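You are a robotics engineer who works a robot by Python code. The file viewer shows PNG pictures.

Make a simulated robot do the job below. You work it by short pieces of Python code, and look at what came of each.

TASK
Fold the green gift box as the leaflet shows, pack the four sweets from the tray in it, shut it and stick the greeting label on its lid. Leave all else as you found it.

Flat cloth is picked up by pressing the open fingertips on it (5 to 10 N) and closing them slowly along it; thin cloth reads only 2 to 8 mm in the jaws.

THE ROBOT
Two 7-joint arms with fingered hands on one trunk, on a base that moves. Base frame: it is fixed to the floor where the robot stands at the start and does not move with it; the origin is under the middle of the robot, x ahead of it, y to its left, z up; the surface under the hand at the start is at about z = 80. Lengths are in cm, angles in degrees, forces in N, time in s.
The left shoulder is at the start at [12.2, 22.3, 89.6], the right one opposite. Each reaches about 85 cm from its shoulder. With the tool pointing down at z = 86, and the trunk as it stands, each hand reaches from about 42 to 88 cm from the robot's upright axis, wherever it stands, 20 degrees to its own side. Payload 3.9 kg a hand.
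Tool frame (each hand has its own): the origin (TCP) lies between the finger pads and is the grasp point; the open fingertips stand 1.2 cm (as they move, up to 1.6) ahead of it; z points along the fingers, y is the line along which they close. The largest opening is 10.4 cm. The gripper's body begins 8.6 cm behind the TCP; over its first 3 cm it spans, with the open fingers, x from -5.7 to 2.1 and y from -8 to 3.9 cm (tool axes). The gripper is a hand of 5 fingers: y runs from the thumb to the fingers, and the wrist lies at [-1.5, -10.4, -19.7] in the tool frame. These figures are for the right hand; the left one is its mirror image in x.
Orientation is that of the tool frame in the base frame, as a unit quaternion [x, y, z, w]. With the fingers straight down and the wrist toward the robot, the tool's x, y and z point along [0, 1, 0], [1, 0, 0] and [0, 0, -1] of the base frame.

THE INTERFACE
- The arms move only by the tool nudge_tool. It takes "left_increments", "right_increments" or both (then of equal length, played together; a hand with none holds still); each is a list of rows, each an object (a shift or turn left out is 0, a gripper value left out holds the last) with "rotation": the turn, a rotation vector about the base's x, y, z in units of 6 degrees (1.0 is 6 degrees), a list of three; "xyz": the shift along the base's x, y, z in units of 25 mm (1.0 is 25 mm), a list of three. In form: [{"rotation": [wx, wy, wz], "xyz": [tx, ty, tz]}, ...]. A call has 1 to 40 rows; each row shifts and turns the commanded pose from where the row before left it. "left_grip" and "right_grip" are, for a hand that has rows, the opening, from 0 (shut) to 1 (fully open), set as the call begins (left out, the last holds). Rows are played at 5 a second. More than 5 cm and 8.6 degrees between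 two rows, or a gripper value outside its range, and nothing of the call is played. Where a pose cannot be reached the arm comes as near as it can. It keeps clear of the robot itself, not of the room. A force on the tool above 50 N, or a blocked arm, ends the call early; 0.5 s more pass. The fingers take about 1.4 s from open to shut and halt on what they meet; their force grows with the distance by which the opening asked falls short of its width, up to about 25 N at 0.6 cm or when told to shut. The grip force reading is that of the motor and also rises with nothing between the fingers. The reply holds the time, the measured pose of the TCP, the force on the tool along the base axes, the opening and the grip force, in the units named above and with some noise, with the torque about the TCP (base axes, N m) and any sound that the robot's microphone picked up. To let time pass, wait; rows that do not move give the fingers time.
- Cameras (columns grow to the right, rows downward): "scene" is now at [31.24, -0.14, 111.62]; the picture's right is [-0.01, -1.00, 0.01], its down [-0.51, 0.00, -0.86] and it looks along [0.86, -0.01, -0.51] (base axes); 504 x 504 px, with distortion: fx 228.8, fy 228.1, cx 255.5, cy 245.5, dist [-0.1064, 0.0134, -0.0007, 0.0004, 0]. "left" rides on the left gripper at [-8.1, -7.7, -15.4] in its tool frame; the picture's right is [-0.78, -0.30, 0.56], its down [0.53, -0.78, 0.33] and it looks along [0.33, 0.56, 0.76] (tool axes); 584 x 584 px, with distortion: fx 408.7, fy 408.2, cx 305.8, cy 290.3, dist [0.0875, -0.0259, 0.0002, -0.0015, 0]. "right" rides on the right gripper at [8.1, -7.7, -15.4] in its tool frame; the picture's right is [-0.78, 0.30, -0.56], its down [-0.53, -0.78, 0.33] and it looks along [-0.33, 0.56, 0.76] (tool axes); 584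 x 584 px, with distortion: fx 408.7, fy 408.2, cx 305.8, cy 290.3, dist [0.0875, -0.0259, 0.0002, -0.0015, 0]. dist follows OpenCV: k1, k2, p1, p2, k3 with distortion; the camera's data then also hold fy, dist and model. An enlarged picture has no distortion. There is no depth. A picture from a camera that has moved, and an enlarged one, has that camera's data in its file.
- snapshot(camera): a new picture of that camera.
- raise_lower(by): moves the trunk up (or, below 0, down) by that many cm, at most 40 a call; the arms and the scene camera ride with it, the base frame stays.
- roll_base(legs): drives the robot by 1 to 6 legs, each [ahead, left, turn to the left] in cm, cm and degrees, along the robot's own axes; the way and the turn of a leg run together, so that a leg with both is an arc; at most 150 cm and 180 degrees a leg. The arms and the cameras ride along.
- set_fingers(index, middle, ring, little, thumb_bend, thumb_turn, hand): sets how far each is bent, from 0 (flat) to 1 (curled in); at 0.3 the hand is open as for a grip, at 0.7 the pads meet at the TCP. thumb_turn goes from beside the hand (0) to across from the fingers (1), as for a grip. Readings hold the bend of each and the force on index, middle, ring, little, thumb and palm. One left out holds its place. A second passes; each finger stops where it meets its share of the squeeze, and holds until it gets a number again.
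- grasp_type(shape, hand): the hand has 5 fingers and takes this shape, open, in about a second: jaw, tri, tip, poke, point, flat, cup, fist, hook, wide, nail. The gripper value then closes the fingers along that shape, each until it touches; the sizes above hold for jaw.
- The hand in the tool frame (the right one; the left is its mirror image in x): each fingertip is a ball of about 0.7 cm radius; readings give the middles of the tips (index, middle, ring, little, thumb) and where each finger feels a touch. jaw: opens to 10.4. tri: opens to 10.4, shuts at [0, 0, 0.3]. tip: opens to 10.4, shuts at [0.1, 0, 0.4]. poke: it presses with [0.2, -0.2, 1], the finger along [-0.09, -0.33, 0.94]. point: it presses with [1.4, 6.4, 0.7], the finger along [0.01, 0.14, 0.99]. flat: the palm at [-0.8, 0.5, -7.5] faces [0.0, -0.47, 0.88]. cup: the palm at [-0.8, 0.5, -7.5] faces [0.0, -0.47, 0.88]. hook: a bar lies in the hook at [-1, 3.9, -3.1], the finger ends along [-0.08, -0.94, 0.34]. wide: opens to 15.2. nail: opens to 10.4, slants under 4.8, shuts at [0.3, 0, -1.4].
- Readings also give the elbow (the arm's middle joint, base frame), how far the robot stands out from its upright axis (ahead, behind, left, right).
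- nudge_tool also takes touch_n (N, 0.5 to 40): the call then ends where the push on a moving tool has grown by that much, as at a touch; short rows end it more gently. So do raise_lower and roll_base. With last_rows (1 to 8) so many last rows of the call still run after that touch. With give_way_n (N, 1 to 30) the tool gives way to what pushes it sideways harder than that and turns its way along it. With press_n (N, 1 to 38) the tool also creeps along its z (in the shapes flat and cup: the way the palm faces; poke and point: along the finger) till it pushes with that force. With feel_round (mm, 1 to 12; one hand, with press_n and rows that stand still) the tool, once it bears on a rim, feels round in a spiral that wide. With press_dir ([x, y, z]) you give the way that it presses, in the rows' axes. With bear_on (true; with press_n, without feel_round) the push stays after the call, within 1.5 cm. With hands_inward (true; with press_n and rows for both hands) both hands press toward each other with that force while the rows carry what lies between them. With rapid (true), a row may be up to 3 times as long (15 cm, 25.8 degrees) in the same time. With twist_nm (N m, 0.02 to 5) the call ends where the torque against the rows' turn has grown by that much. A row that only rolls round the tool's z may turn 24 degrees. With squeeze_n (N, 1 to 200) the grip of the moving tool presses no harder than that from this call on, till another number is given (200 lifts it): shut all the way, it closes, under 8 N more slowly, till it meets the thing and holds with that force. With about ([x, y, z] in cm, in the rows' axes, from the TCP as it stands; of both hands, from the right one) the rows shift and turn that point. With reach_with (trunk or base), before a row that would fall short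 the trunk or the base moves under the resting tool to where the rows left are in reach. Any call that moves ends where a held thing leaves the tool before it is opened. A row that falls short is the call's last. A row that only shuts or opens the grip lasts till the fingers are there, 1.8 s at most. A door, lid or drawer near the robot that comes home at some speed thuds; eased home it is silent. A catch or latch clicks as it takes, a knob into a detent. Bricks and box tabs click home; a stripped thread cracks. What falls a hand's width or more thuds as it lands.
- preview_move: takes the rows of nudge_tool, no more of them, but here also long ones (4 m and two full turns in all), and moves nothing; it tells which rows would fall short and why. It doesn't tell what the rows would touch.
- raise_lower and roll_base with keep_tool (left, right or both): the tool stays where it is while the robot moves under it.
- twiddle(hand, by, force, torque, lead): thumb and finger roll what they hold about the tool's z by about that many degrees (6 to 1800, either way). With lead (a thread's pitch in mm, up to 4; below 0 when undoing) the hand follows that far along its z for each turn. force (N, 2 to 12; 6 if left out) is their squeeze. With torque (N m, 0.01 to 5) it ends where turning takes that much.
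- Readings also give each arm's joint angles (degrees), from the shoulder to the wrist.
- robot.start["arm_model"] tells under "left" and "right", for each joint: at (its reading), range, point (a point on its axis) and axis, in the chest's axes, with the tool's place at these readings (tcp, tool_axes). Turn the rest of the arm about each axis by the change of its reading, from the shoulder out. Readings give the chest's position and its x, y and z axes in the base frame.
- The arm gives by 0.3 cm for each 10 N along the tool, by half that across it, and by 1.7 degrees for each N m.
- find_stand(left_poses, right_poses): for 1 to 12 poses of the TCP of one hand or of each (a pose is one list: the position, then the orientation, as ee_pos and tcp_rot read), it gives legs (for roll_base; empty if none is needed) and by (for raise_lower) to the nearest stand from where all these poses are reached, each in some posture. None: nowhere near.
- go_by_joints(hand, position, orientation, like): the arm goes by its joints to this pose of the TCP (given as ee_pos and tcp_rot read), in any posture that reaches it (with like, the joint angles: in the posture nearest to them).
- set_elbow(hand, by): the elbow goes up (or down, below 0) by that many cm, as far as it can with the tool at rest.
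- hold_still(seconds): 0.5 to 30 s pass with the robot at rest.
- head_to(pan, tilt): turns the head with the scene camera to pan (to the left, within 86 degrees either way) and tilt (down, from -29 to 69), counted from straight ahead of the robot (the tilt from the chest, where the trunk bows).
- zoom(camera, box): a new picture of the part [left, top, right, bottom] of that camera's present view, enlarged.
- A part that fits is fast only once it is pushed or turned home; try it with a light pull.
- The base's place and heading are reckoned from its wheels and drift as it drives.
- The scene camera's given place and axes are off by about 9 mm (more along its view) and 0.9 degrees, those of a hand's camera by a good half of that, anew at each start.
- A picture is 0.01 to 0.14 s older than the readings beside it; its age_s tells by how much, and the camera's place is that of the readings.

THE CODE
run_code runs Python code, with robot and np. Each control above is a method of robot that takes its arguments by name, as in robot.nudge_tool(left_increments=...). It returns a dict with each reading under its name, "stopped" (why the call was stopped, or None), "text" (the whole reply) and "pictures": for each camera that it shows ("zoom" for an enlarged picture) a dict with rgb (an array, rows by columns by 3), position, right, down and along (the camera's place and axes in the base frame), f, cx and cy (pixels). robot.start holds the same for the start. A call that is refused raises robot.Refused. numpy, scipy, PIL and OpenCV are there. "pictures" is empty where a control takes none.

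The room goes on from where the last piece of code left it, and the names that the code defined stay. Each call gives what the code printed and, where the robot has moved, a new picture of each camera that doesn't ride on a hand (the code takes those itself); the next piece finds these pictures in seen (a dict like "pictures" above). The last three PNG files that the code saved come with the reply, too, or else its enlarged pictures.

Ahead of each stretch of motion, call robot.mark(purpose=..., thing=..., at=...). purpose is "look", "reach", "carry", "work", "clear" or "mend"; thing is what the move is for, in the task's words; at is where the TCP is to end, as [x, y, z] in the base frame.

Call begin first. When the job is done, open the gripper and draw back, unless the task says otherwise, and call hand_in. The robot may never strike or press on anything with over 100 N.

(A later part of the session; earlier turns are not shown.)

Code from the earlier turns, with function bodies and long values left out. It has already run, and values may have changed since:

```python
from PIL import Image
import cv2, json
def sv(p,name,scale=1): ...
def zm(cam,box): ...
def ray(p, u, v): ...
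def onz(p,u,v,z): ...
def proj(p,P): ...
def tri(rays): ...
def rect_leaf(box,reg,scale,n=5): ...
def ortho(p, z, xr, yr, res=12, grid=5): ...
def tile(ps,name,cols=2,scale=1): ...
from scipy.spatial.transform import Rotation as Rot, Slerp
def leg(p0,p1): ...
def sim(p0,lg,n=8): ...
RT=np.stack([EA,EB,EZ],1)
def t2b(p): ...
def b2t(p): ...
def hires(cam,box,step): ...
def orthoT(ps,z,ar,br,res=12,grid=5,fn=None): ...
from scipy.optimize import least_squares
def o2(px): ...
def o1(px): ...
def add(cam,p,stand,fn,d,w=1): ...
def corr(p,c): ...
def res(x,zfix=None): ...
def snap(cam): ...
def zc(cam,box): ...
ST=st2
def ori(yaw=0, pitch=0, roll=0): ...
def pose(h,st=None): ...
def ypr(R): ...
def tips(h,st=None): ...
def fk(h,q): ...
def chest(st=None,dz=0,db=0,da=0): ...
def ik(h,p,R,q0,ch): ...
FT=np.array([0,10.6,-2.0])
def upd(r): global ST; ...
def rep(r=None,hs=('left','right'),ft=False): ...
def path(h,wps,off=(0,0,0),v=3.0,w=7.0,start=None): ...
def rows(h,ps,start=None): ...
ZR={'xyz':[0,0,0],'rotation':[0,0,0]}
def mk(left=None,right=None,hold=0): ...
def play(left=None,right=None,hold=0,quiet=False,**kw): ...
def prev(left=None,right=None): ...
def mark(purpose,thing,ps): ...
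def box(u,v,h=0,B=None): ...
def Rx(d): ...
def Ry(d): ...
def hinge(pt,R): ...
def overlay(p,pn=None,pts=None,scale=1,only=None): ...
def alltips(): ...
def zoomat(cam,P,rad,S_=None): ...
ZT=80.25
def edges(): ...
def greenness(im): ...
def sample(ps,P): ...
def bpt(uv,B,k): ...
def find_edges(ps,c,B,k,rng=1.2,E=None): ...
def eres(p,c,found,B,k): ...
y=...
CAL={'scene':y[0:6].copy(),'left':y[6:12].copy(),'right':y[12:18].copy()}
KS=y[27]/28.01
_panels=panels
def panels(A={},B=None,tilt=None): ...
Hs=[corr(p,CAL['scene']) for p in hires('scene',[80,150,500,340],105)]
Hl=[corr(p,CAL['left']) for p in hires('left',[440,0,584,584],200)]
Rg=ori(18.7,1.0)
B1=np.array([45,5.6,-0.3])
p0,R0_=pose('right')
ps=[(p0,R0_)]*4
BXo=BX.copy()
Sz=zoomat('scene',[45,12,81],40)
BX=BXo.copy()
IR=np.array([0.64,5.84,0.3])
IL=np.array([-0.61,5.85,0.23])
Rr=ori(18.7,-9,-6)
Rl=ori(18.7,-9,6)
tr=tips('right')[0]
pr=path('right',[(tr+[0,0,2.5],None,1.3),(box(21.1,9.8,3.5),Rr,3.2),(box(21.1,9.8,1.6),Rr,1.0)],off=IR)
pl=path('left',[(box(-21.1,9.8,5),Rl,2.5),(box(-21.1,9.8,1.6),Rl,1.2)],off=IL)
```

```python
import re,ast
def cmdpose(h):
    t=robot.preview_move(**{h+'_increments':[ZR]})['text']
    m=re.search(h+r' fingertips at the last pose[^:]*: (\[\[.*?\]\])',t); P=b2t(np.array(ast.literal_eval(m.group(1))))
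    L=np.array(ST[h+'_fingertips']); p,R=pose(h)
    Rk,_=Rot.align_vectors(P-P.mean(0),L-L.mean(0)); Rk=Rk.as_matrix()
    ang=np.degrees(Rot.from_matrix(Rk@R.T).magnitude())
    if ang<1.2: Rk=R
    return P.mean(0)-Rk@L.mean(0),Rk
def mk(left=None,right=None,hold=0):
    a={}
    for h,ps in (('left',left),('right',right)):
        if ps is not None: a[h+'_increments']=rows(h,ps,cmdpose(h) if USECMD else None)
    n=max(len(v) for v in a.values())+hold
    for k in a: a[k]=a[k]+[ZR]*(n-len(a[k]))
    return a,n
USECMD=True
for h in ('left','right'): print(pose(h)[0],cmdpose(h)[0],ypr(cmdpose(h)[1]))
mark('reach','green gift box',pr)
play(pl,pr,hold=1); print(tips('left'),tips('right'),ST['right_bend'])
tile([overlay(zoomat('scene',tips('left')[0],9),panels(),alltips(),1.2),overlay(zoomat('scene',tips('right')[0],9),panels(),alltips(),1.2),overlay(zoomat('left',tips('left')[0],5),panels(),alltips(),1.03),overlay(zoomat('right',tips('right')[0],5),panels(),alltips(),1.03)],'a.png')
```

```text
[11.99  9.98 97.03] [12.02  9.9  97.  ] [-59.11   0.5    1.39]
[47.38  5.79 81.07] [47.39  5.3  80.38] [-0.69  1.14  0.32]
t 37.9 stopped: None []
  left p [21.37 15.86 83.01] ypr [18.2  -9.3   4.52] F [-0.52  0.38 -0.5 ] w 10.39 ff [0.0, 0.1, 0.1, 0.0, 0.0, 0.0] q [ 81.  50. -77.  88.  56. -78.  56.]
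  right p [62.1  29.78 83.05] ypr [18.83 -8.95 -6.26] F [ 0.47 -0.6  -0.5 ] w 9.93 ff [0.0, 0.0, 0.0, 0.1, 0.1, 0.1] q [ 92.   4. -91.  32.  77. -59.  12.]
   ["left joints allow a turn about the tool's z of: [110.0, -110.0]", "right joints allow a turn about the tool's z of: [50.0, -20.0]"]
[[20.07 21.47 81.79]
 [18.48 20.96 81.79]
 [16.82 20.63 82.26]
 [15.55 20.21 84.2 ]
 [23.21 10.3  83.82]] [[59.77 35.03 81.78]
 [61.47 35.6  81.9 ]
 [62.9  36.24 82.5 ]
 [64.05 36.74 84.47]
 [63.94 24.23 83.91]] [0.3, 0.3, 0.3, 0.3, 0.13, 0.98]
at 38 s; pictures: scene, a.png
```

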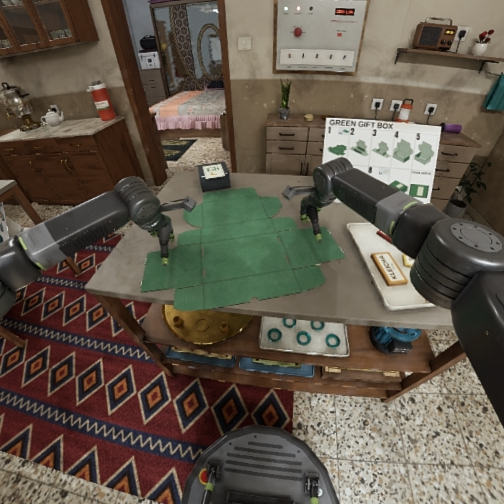

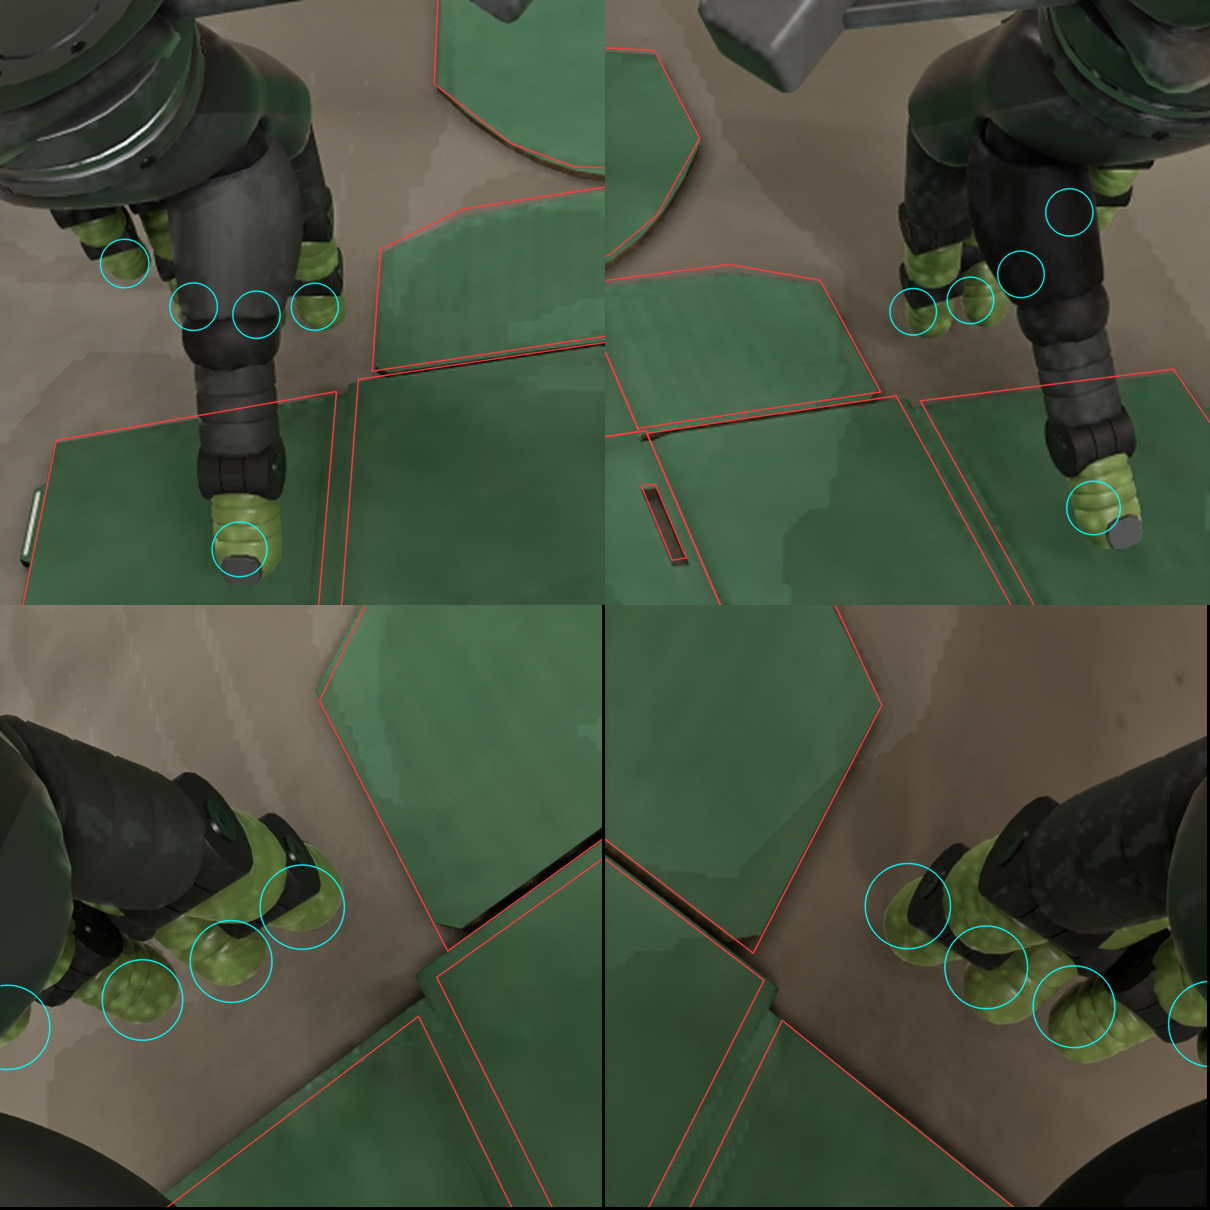

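```python
CMDR={'left':None,'right':None}
def cmdpose(h):
    t=robot.preview_move(**{h+'_increments':[ZR]})['text']
    m=re.search(h+r' fingertips at the last pose[^:]*: (\[\[.*?\]\])',t); P=b2t(np.array(ast.literal_eval(m.group(1))))
    L=np.array(ST[h+'_fingertips']); p,R=pose(h)
    Rk=CMDR[h]
    if Rk is None or np.degrees(Rot.from_matrix(Rk@R.T).magnitude())>6 or np.linalg.norm(ST[h+'_force'])<2.5: Rk=R
    return P.mean(0)-Rk@L.mean(0),Rk
def play(left=None,right=None,hold=0,quiet=False,**kw):
    a,n=mk(left,right,hold)
    for i in range(0,n,40):
        r=upd(robot.nudge_tool(**{k:v[i:i+40] for k,v in a.items()},**kw))
        if r['stopped']: break
    for h,x in (('left',left),('right',right)):
        if x is not None: CMDR[h]=None if r['stopped'] else x[-1][1]
    if not quiet or r['stopped']: rep(r,[h for h,x in (('left',left),('right',right)) if x is not None])
    return r
def rep(r=None,hs=('left','right'),ft=False):
    r=r or ST
    print('t',r['t'],'stopped:',r['stopped'])
    for h in hs:
        p,R=pose(h,r); print(' ',h,'p',p,'ypr',ypr(R).round(1),'F',(np.array(r[h+'_force'])@RT).round(1),'w',r[h+'_gripper_width'],'ff',r[h+'_finger forces'],'q',np.round(r[h+'_joint angles']))
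        if ft: print('   tips',tips(h,r).round(2).tolist(),r[h+'_bend'])
    extra=[l for l in r['text'].split('\n') if not (l.startswith(('left_','right_','t:','trunk','robot x','stands','chest','head','left joints','right joints','stopped in')))]
    if extra: print('  ',extra)
def at(P,R,off): return (np.array(P)-R@off,R)
pl=[];pr=[]
for (u,v,h) in [(21.0,9.6,1.0),(20.9,9.4,0.55),(20.8,9.2,0.45),(20.7,8.9,0.45),(20.6,8.6,0.45)]:
    pl.append(at(box(-u,v,h),ori(18.7,-9,6),IL)); pr.append(at(box(u,v,h),ori(18.7,-9,-6),IR))
for f in np.linspace(0,1,17)[1:]:
    g=f*f*(3-2*f); Bq=BX+(B1-BX)*g
    pl.append(at(box(-20.6,8.4,0.45,Bq),ori(Bq[2],-9,6),IL)); pr.append(at(box(20.6,8.4,0.45,Bq),ori(Bq[2],-9,-6),IR))
mark('carry','green gift box',pr)
play(pl,pr,press_n=1.5,hold=1); print(tips('left')[0],tips('right')[0])
BX=B1.copy()
Sz=zoomat('scene',[45,12,81],40);Image.fromarray(overlay(Sz,panels(),alltips(),2)).save('a.png')
```

```text
t 42.6 stopped: None
  left p [23.84  8.58 82.06] ypr [-0.3 -8.8  6.2] F [0.3 1.  2.2] w 10.27 ff [0.8, 1.3, 0.0, 0.0, 0.0, 0.1] q [ 77.  60. -77. 108.  55. -74.  48.]
  right p [66.03  8.19 82.37] ypr [-0.  -9.2 -5.9] F [-0.1  0.2  1.6] w 10.0 ff [0.1, 1.1, 0.0, 0.0, 0.0, 0.1] q [ 92.  35. -95. 107.  56. -82.  75.]
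[24.35 14.33 80.87] [65.55 13.96 81.12]
at 43 s; pictures: scene, a.png
```

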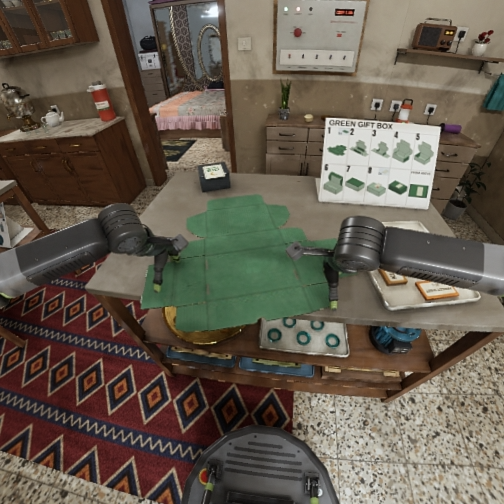

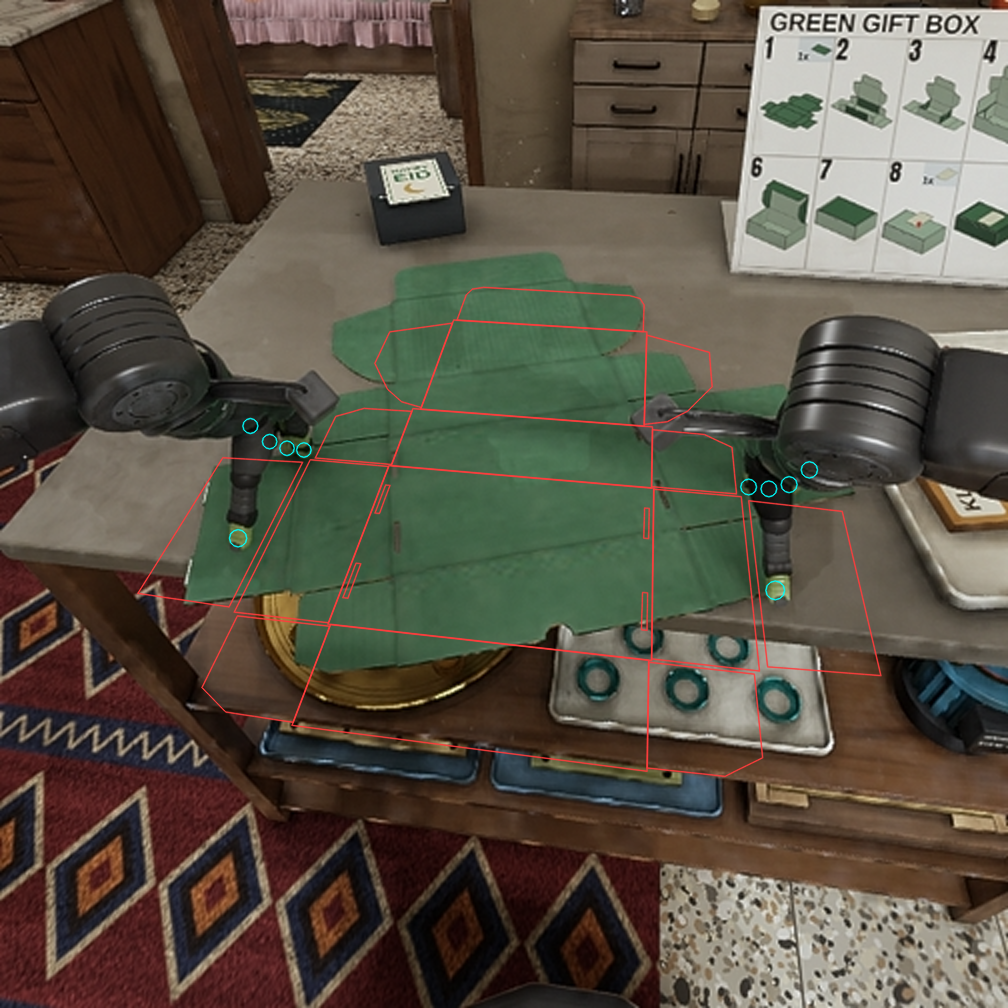

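```python
def fit_blank(B0,groups,rngs=(2.0,1.0,0.6),E=None):
    B=np.array(B0,float)
    for rg in rngs:
        F=[find_edges(ps,CAL[c],B,KS,rg,E) for c,ps in groups]
        s=least_squares(lambda B:np.concatenate([eres(ps[0],CAL[c],f,B,KS) for (c,ps),f in zip(groups,F)]),B,loss='soft_l1',f_scale=0.15); B=s.x
    print('fit',B,[len(f) for f in F],np.median(np.abs(s.fun)).round(2)); return B
HS=hires('scene',[130,180,360,345],82)
BX=fit_blank([46,13,17.5],[('scene',HS)])
Image.fromarray(orthoT([corr(p,CAL['scene']) for p in HS],80.25,(10,85),(-10,55),13)).save('a.png')
tile([overlay(snap('left'),panels(),alltips(),1.2),overlay(snap('right'),panels(),alltips(),1.2)],'b.png')
```

```text
fit [45.72 13.44 17.6 ] [55] 0.03
at 43 s; pictures: a.png, b.png
```

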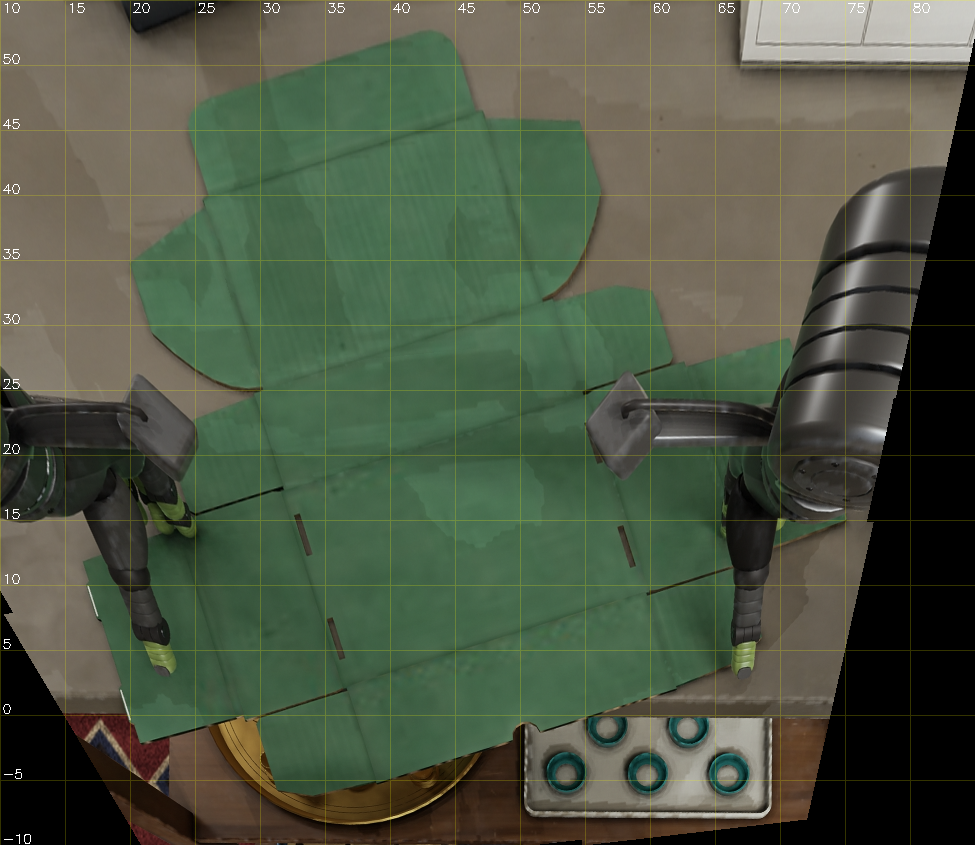

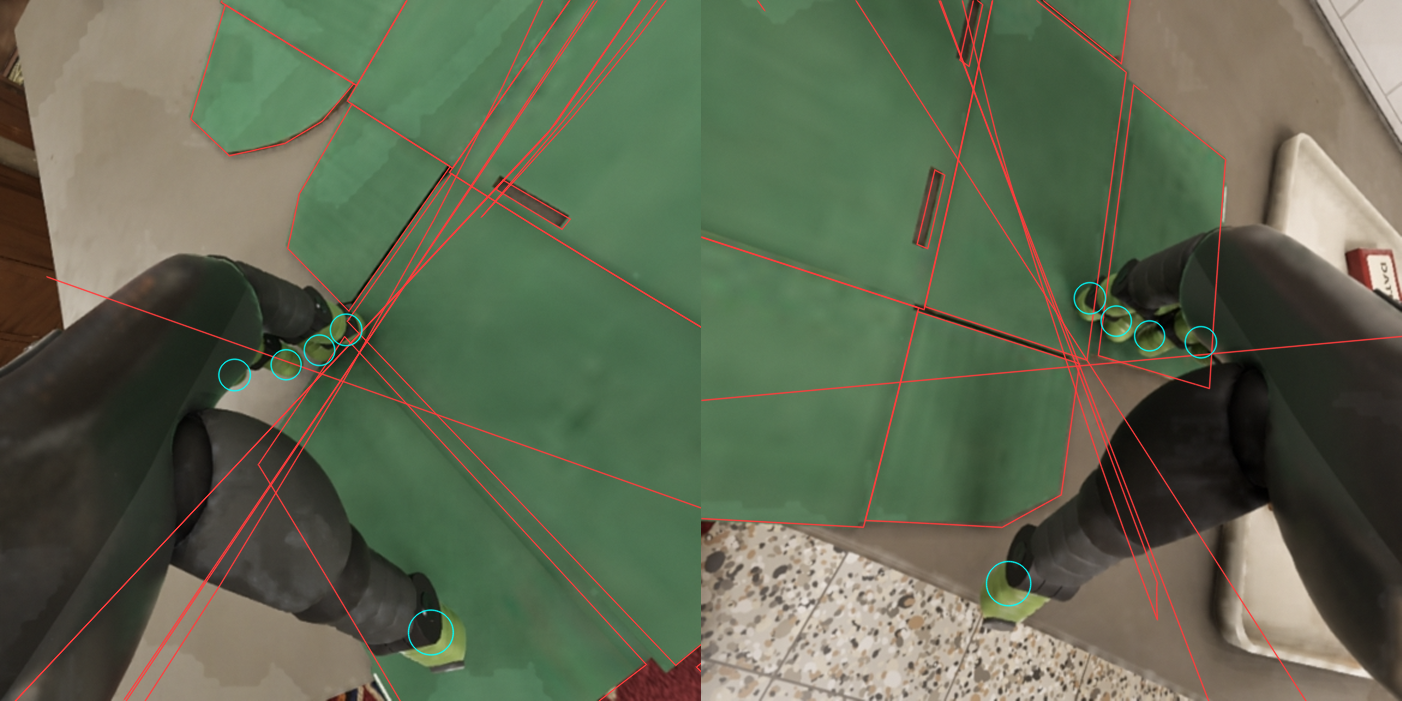

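```python
def overlay(p,pn=None,pts=None,scale=1,only=None):
    im=cv2.resize(np.ascontiguousarray(p['rgb']),None,fx=scale,fy=scale,interpolation=cv2.INTER_CUBIC)
    def px(P): return (proj(p,t2b(P))+0.5)*scale-0.5
    for n,P in (pn or {}).items():
        if only and n not in only: continue
        Q=np.concatenate([np.linspace(a,b,10) for a,b in zip(P,np.roll(P,-1,0))]); uv=px(Q)
        D=t2b(Q)-p['position']; ok=(D@p['along'])/np.linalg.norm(D,axis=1)>(0.68 if p.get('cam')!='scene' else 0.45)
        for a,b,o in zip(uv,uv[1:],ok[1:]&ok[:-1]):
            if o and np.abs(np.r_[a,b]).max()<4000: cv2.line(im,tuple(np.round(a*8).astype(int)),tuple(np.round(b*8).astype(int)),(255,60,60),1,cv2.LINE_AA,3)
    if pts is not None:
        for P in pts:
            uv=px(P); D=t2b(P)-p['position']; d=D@p['along']
            if d/np.linalg.norm(D)>0.6 and np.abs(uv).max()<4000: cv2.circle(im,tuple(np.round(uv*8).astype(int)),int(8*0.7*p['f']*scale/d),(0,255,255),1,cv2.LINE_AA,3)
    return im
B1=np.array([44.5,5.6,-0.3])
Rr=ori(17.6,-9,-6); Rl=ori(17.6,-9,6)
tr=tips('right')[0]; tl=tips('left')[0]
pr=path('right',[(tr+[-0.5,1.5,1.5],None,2),(box(21.0,9.6,2.0),Rr,3),(box(21.0,9.6,0.6),Rr,0.7)],off=IR)
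pl=path('left',[(tl+[0,0.3,0.9],None,0.5),(box(-21.0,9.6,1.5),Rl,0.7),(box(-21.0,9.6,0.6),Rl,0.4)],off=IL)
mark('mend','green gift box',pr); play(pl,pr,quiet=True)
pl=[];pr=[]
for (u,v,h) in [(21.0,9.6,0.3),(21.0,9.6,0.2),(20.9,9.4,0.2),(20.8,9.2,0.2),(20.7,8.9,0.2),(20.6,8.6,0.2)]:
    pl.append(at(box(-u,v,h),Rl,IL)); pr.append(at(box(u,v,h),Rr,IR))
for f in np.linspace(0,1,21)[1:]:
    g=0.5*f+0.5*f*f*(3-2*f); Bq=BX+(B1-BX)*g
    pl.append(at(box(-20.6,8.4,0.2,Bq),ori(Bq[2],-9,6),IL)); pr.append(at(box(20.6,8.4,0.2,Bq),ori(Bq[2],-9,-6),IR))
mark('carry','green gift box',pr)
play(pl,pr,press_n=5,hold=1); print(tips('left')[0],tips('right')[0])
BXo=BX.copy();BX=B1.copy()
Sz=zoomat('scene',[45,12,81],40);Image.fromarray(overlay(Sz,panels(),alltips(),2)).save('a.png')
```

```text
t 51.4 stopped: None
  left p [23.39  8.68 81.99] ypr [ 0.  -8.1  6.1] F [-1.6  1.1  4.5] w 10.13 ff [0.1, 5.1, 0.0, 0.1, 0.0, 0.0] q [ 75.  61. -76. 108.  54. -74.  48.]
  right p [65.6   8.27 82.28] ypr [-0.  -8.6 -5.8] F [0.2 0.9 3.4] w 9.72 ff [4.4, 0.1, 0.0, 0.1, 0.0, 0.0] q [ 88.  35. -91. 107.  53. -84.  74.]
[23.87 14.49 80.89] [65.1  13.13 81.  ]
at 51 s; pictures: scene, a.png
```

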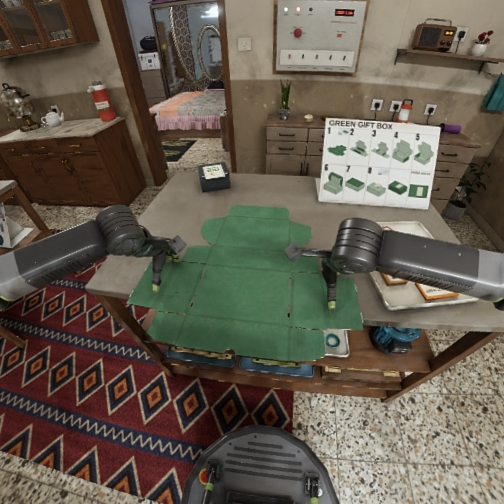

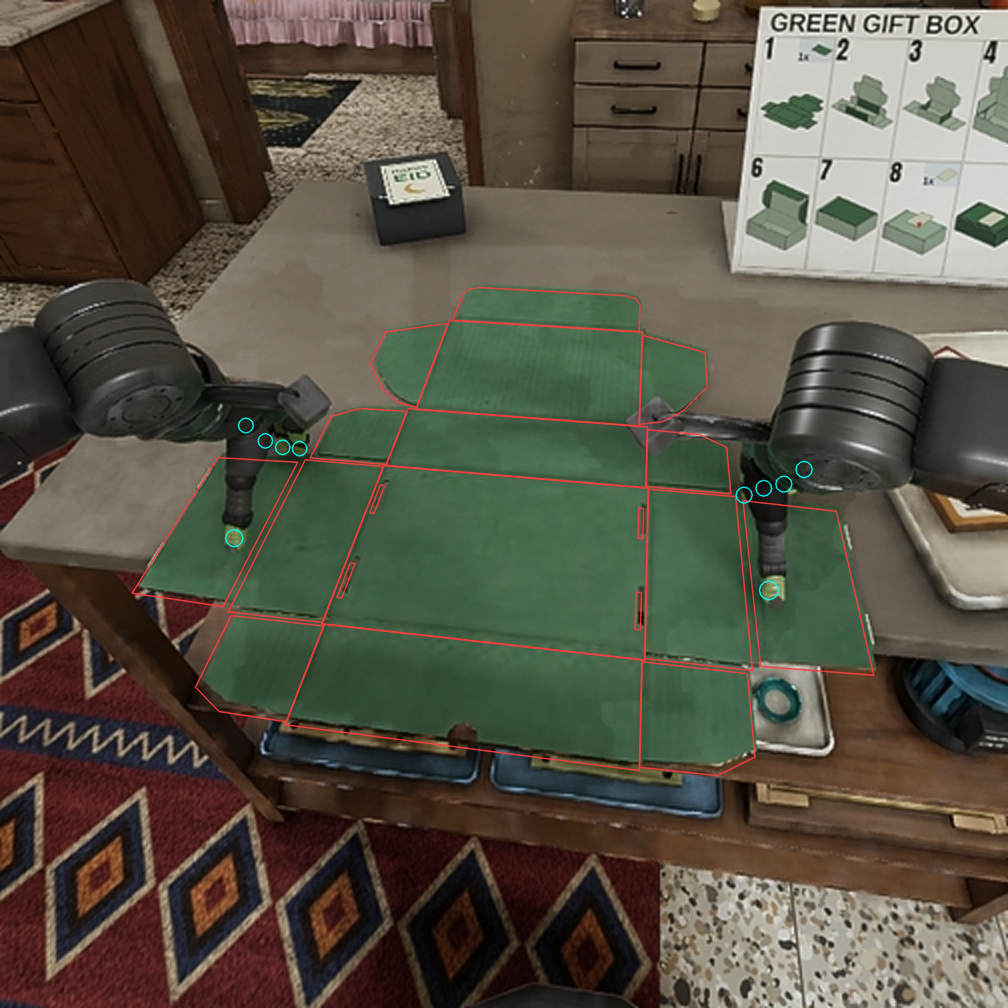

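```python
HS=hires('scene',[120,190,380,370],90)
BX=fit_blank(B1,[('scene',HS)])
def box(u,v,h=0,B=None):
    B=BX if B is None else B; th=np.radians(B[2])
    return np.array([B[0]+u*np.cos(th)-v*np.sin(th),B[1]+u*np.sin(th)+v*np.cos(th),ZT+h])
Z3=np.zeros(3)
cases=[('right',box(2,-3.4,1.3),ori(0),Z3),('right',box(2,-3.4,1.3),ori(0,13),Z3),('left',box(-24,15,3),ori(-80,3),FT),
('left',box(-9,15,1),ori(-85,5),FT),('left',box(-9,11,6),ori(-95,15),FT),('left',box(-9,4,6),ori(-100,15),FT),('left',box(-5,-13,-1.5),ori(-65,22),FT),('left',box(-5,-8,6),ori(-65,10),FT),('left',box(-18,-5.5,-1.5),ori(-60,22),FT),('left',box(-6,0,9),ori(-90,10),FT),('left',box(-11,0,3),ori(-90,0),Z3),
('right',box(18,-5.5,-1.5),ori(60,22),FT),('right',box(11,0,3),ori(90,0),Z3),('right',[88,18,83],ori(0,0),Z3),('right',[92,33,83],ori(30,0),Z3)]
for dz,db,da in ((0,7,-8),(0,4,-8)):
    print('dz',dz,db,da)
    for h,p,R,off in cases:
        q,e,pts=ik(h,np.array(p)-R@off,R,np.array(ST[h+'_joint angles']),chest(dz=dz,db=db,da=da))
        print(' ',h,np.round(p),np.round(q),round(e,2),'elbow',np.round(pts[3]),'wrist',np.round(pts[5]))
```

```text
fit [44.8   5.94 -0.71] [67] 0.03
dz 0 7 -8
  right [47.  3. 82.] [  90.   19. -101.  128.   43.  -97.  110.] 0.0 elbow [ 77.   1. 105.] wrist [ 48.  -8. 101.]
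  right [47.  3. 82.] [  90.   15. -109.  132.   29. -105.  118.] 0.0 elbow [ 75.   1. 105.] wrist [ 48. -12.  98.]
  left [21. 21. 83.] [ 65.  49. -48.  60. 103. -86. -78.] 0.0 elbow [ -0. -11.  98.] wrist [ -1.  19. 100.]
  left [36. 21. 81.] [ 63.  38. -51.  69.  99. -77. -67.] 0.0 elbow [ 5. -8. 95.] wrist [13. 21. 97.]
  left [36. 17. 86.] [ 61.  38. -44.  68. 107. -87. -77.] 0.0 elbow [ 5. -9. 95.] wrist [11. 21. 98.]
  left [36. 10. 86.] [ 54.  45. -44.  83. 111. -85. -75.] 0.0 elbow [  1. -12.  94.] wrist [12. 16. 98.]
  left [40. -7. 79.] [ 31.  80. -80. 136.  16.  -4.  24.] 0.0 elbow [ -8. -28. 103.] wrist [ 15. -17.  87.]
  left [40. -2. 86.] [ 66.  81. -83. 144.  71. -33.  -2.] 0.09 elbow [ -8. -25. 106.] wrist [ 17. -11. 100.]
  left [27.  1. 79.] [-26.  48.  15. 118. 101. -54. -68.] 0.03 elbow [ -1. -41.  90.] wrist [  3. -11.  87.]
  left [39.  6. 89.] [ 55.  57. -49. 108. 108. -70. -52.] 0.0 elbow [ -3. -16.  98.] wrist [ 15.   8. 103.]
  left [34.  6. 83.] [ 66.  49. -63. 110.  95. -69. -37.] 0.0 elbow [  0. -11.  98.] wrist [ 23.   8. 103.]
  right [63.  0. 79.] [  64.   90. -106.  123.   -6.   15.   56.] 0.0 elbow [101. -29. 107.] wrist [ 86. -12.  87.]
  right [56.  6. 83.] [ 71.  48. -70. 112.  95. -66. -33.] 0.0 elbow [91. -9. 99.] wrist [ 66.   7. 103.]
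  right [88 18 83] [ 85.  76. -87.  98.  68. -50.  31.] 0.0 elbow [100. -21. 107.] wrist [ 89.   8. 103.]
  right [92 33 83] [ 87.  32. -54.   9.  90. -67. -62.] 0.29 elbow [ 84.  -2. 105.] wrist [ 98.  24. 103.]
dz 0 4 -8
  right [47.  3. 82.] [ 89.  21. -98. 123.  43. -94. 104.] 0.0 elbow [ 78.  -3. 104.] wrist [ 48.  -8. 101.]
  right [47.  3. 82.] [  87.   19. -104.  128.   26. -101.  111.] 0.0 elbow [ 77.  -3. 103.] wrist [ 48. -12.  98.]
  left [21. 21. 83.] [ 70.  42. -48.  47. 100. -88. -83.] 0.0 elbow [  3. -11.  99.] wrist [ -1.  19. 100.]
  left [36. 21. 81.] [ 66.  33. -51.  58.  98. -80. -72.] 0.0 elbow [ 7. -9. 96.] wrist [13. 21. 97.]
  left [36. 17. 86.] [ 65.  32. -45.  56. 106. -89. -81.] 0.0 elbow [ 7. -9. 96.] wrist [11. 21. 98.]
  left [36. 10. 86.] [ 59.  41. -45.  74. 110. -88. -78.] 0.0 elbow [  3. -13.  95.] wrist [12. 16. 98.]
  left [40. -7. 79.] [ 51.  78. -96. 133.  27.  -3.  18.] 0.0 elbow [ -8. -29. 103.] wrist [ 15. -17.  87.]
  left [40. -2. 86.] [ 66.  77. -80. 139.  76. -35.  -6.] 0.0 elbow [ -8. -27. 105.] wrist [ 17. -11. 100.]
  left [27.  1. 79.] [-19.  70.  -5. 114. 122. -34. -77.] 0.01 elbow [ -7. -37.  98.] wrist [  3. -11.  87.]
  left [39.  6. 89.] [ 57.  52. -48. 101. 107. -74. -54.] 0.0 elbow [ -2. -17.  97.] wrist [ 15.   8. 103.]
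  left [34.  6. 83.] [ 67.  45. -62. 103.  96. -72. -41.] 0.0 elbow [  1. -13.  98.] wrist [ 23.   8. 103.]
  right [63.  0. 79.] [  72.   86. -111.  119.  -10.   15.   64.] 0.0 elbow [101. -30. 106.] wrist [ 86. -12.  87.]
  right [56.  6. 83.] [ 71.  45. -67. 105.  95. -69. -37.] 0.0 elbow [ 90. -11.  99.] wrist [ 66.   7. 103.]
  right [88 18 83] [ 84.  71. -86.  91.  69. -50.  28.] 0.0 elbow [ 99. -21. 106.] wrist [ 89.   8. 103.]
  right [92 33 83] [ 87.  30. -53.   7.  89. -63. -62.] 2.22 elbow [ 83.  -5. 105.] wrist [ 97.  22. 103.]
at 54 s; pictures: 182_zoom.png, 183_zoom.png, 184_zoom.png
```

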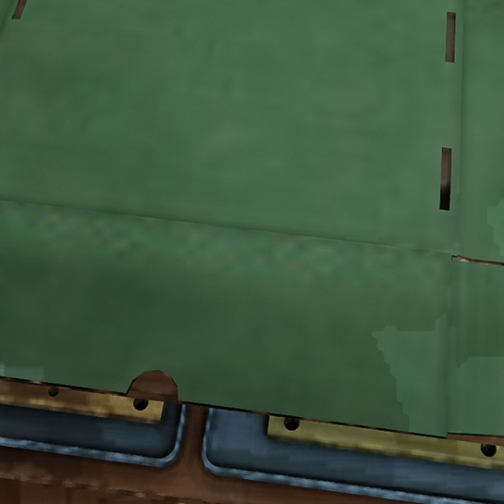

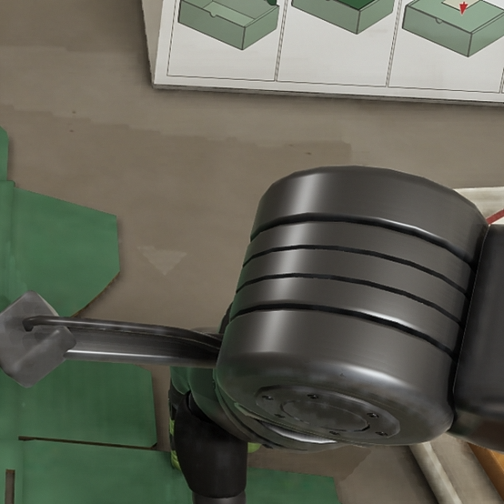

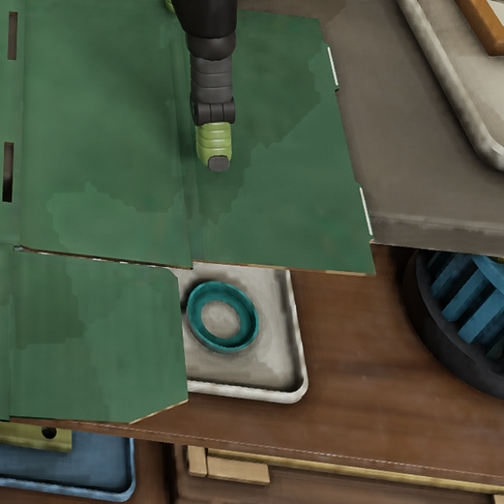

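```python
pR,RR=pose('right'); pL,RL=pose('left')
pr=path('right',[(pR+[0,0.3,2.0],None,1.0),(box(2,-3.4,5),ori(-0.7,0),2.6)])
pl=path('left',[(pL+[0,0.3,2.0],None,1.0),(box(-32,11,8),ori(-62,3),2.6)])
mark('reach','green gift box',pr)
play(pl,pr,right_grip=0.53)
upd(robot.roll_base(legs=[[3,8,0]],keep_tool='both')); rep(); print(chest()[0])
upd(robot.grasp_type(shape='flat',hand='left')); rep(ft=True); print(ST['left_fingertips'],ST['right_fingertips'])
Sz=zoomat('scene',[35,8,84],38);Image.fromarray(overlay(Sz,panels(),alltips(),2)).save('a.png')
tile([overlay(snap('left'),panels(),alltips(),1.2),overlay(snap('right'),panels(),alltips(),1.2)],'b.png')
```

```text
t 57.5 stopped: None
  left p [12.85 17.33 88.12] ypr [-62.    2.9   0.4] F [-0.8  0.4 -0.1] w 10.2 ff [0.1, 0.1, 0.0, 0.0, 0.1, 0.0] q [ 81.  51. -61.  48. 108. -81. -69.]
  right p [47.01  2.44 85.41] ypr [-0.3  0.  -0.3] F [ 0.2 -0.3  0.4] w 5.46 ff [0.1, 0.1, 0.0, 0.1, 0.1, 0.0] q [ 88.   8. -90. 107.  45. -97.  97.]
t 60.2 stopped: None
  left p [12.75 17.35 88.07] ypr [-62.1   2.9   0.4] F [-0.2  0.8 -0.1] w 10.2 ff [0.1, 0.0, 0.0, 0.1, 0.0, 0.0] q [ 77.  55. -64.  72. 107. -71. -52.]
  right p [47.01  2.44 85.4 ] ypr [-0.4 -0.2 -0.4] F [0.  0.2 0.3] w 5.46 ff [0.0, 0.0, 0.0, 0.0, 0.1, 0.1] q [ 88.  23. -91. 122.  45. -96.  98.]
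[ 45.4  -39.56 109.91]
t 61.1 stopped: None
  left p [12.83 17.33 88.22] ypr [-62.1   2.9   0.4] F [ 0.5 -0.3  0.2] w 0.01 ff [0.1, 0.0, 0.0, 0.1, 0.1, 0.0] q [ 77.  55. -64.  72. 107. -71. -52.]
   tips [[21.37, 20.62, 90.53], [21.44, 23.12, 90.42], [19.64, 24.68, 90.94], [16.56, 25.21, 91.77], [19.55, 15.41, 92.88]] [0.03, 0.02, 0.02, 0.07, 0.32, 0.12]
  right p [47.    2.53 85.42] ypr [-0.4 -0.2 -0.4] F [ 0.1 -0.2 -0.1] w 5.46 ff [0.0, 0.0, 0.0, 0.0, 0.1, 0.0] q [ 88.  23. -91. 122.  45. -96.  98.]
   tips [[46.41, 6.03, 84.95], [48.12, 5.98, 85.03], [49.71, 5.99, 85.48], [51.27, 6.14, 86.64], [47.0, -1.07, 85.15]] [0.49, 0.49, 0.49, 0.48, 0.5, 1.0]
[[-1.08, 9.19, -1.86], [1.1, 10.41, -1.67], [3.32, 9.58, -2.21], [5.24, 7.15, -3.16], [-4.81, 5.27, -4.43]] [[0.61, 3.5, 0.45], [-1.1, 3.46, 0.39], [-2.69, 3.48, -0.05], [-4.26, 3.64, -1.2], [-0.03, -3.6, 0.28]]
at 61 s; pictures: scene, a.png, b.png
```

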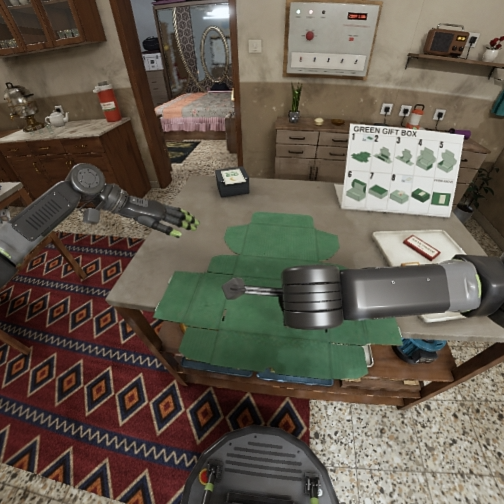

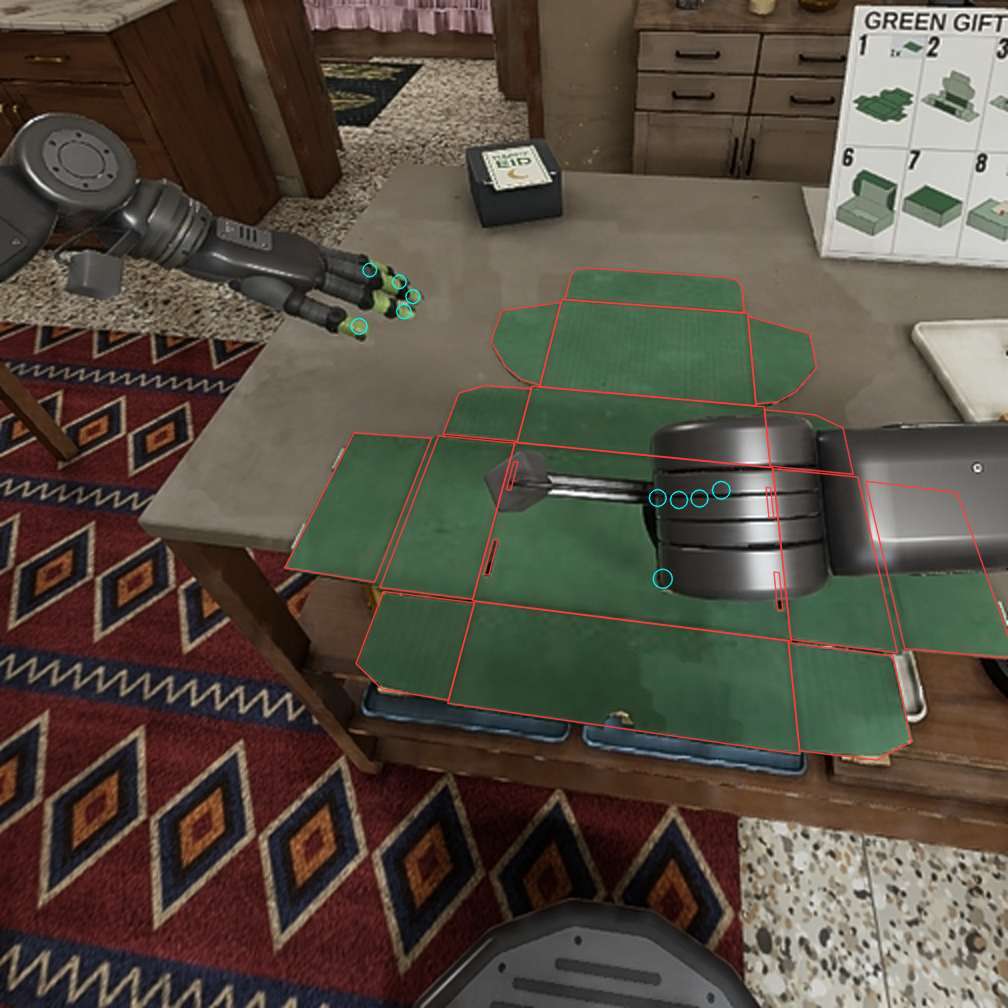

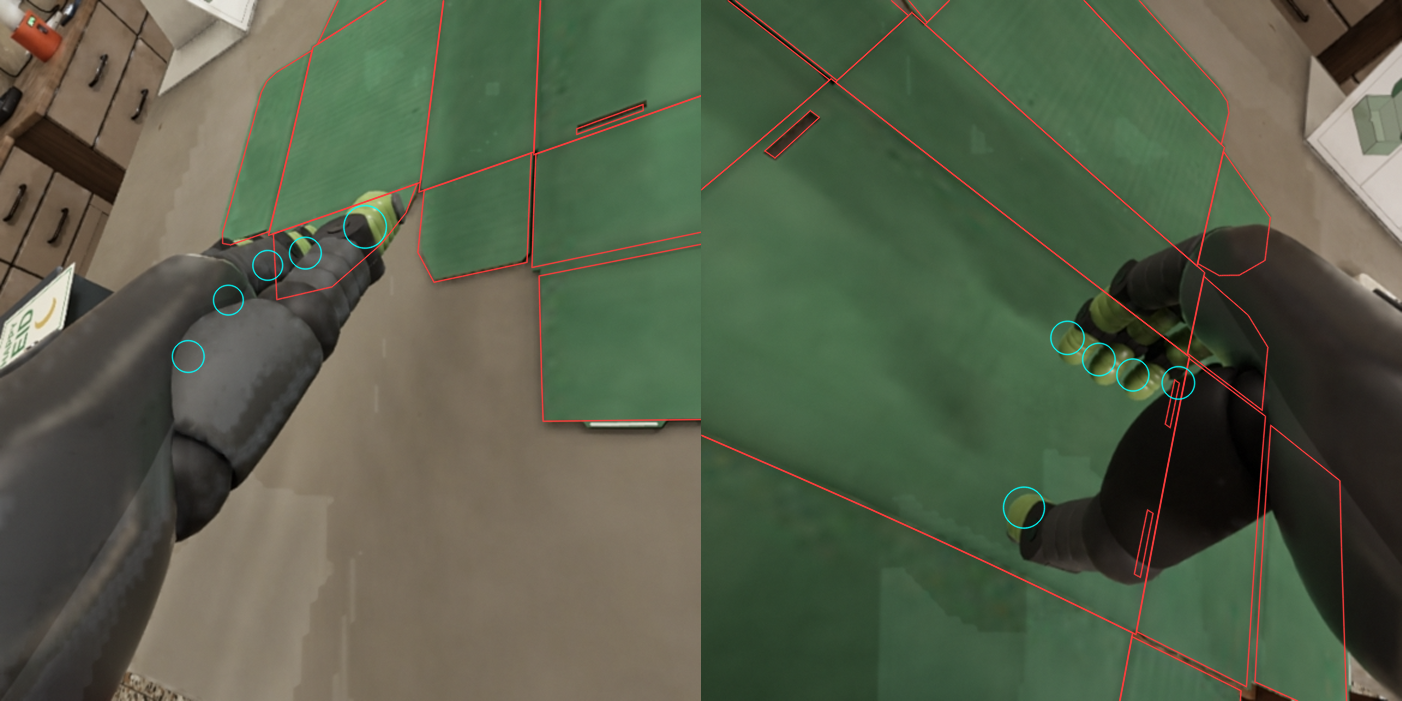

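```python
ML=np.array([1.1,10.41,-1.67]); TL=np.array([-4.81,5.27,-4.43])
pc=box(2,-3.1,1.15); Rc=ori(-0.5,1)
pr=path('right',[(pc+[0,0,0.6],Rc,1.5),(pc,Rc,0.3)])
pl=path('left',[(box(-23,19.5,2.0),ori(-88,12),1.8)],off=ML)
mark('work','green gift box',pr); play(pl,pr,quiet=True)
piv=np.array([0,1.55,80.0])
def tilted(d,p=pc,R=Rc):
    T=hinge(piv,Rx(d)); return (T[:3,:3]@p+T[:3,3],T[:3,:3]@R)
pr=[tilted(0)]*4+[tilted(d) for d in np.arange(1.5,13.6,1.5)]
play(right=pr,press_n=9,bear_on=True,hold=2); rep(hs=['right'],ft=True)
Sz=zoomat('scene',[40,14,84],34);Image.fromarray(overlay(Sz,panels(tilt=(13.5,1.55)),alltips(),2)).save('a.png')
tile([overlay(snap('left'),panels(tilt=(13.5,1.55)),alltips(),1.2),overlay(snap('right'),panels(tilt=(13.5,1.55)),alltips(),1.2)],'b.png')
```

```text
t 70.4 stopped: None
  right p [46.39  2.41 81.73] ypr [-0.6 14.3  0.5] F [0.4 0.  6. ] w 5.53 ff [0.4, 0.0, 0.1, 0.0, 4.9, 0.0] q [  83.   20. -102.  126.   22. -100.  107.]
t 70.4 stopped: None
  right p [46.39  2.41 81.73] ypr [-0.6 14.3  0.5] F [0.4 0.  6. ] w 5.53 ff [0.4, 0.0, 0.1, 0.0, 4.9, 0.0] q [  83.   20. -102.  126.   22. -100.  107.]
   tips [[45.82, 5.92, 82.16], [47.53, 5.85, 82.2], [49.12, 5.74, 82.62], [50.7, 5.59, 83.76], [46.39, -0.96, 80.54]] [0.49, 0.49, 0.49, 0.48, 0.49, 1.0]
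at 70 s; pictures: scene, a.png, b.png
```

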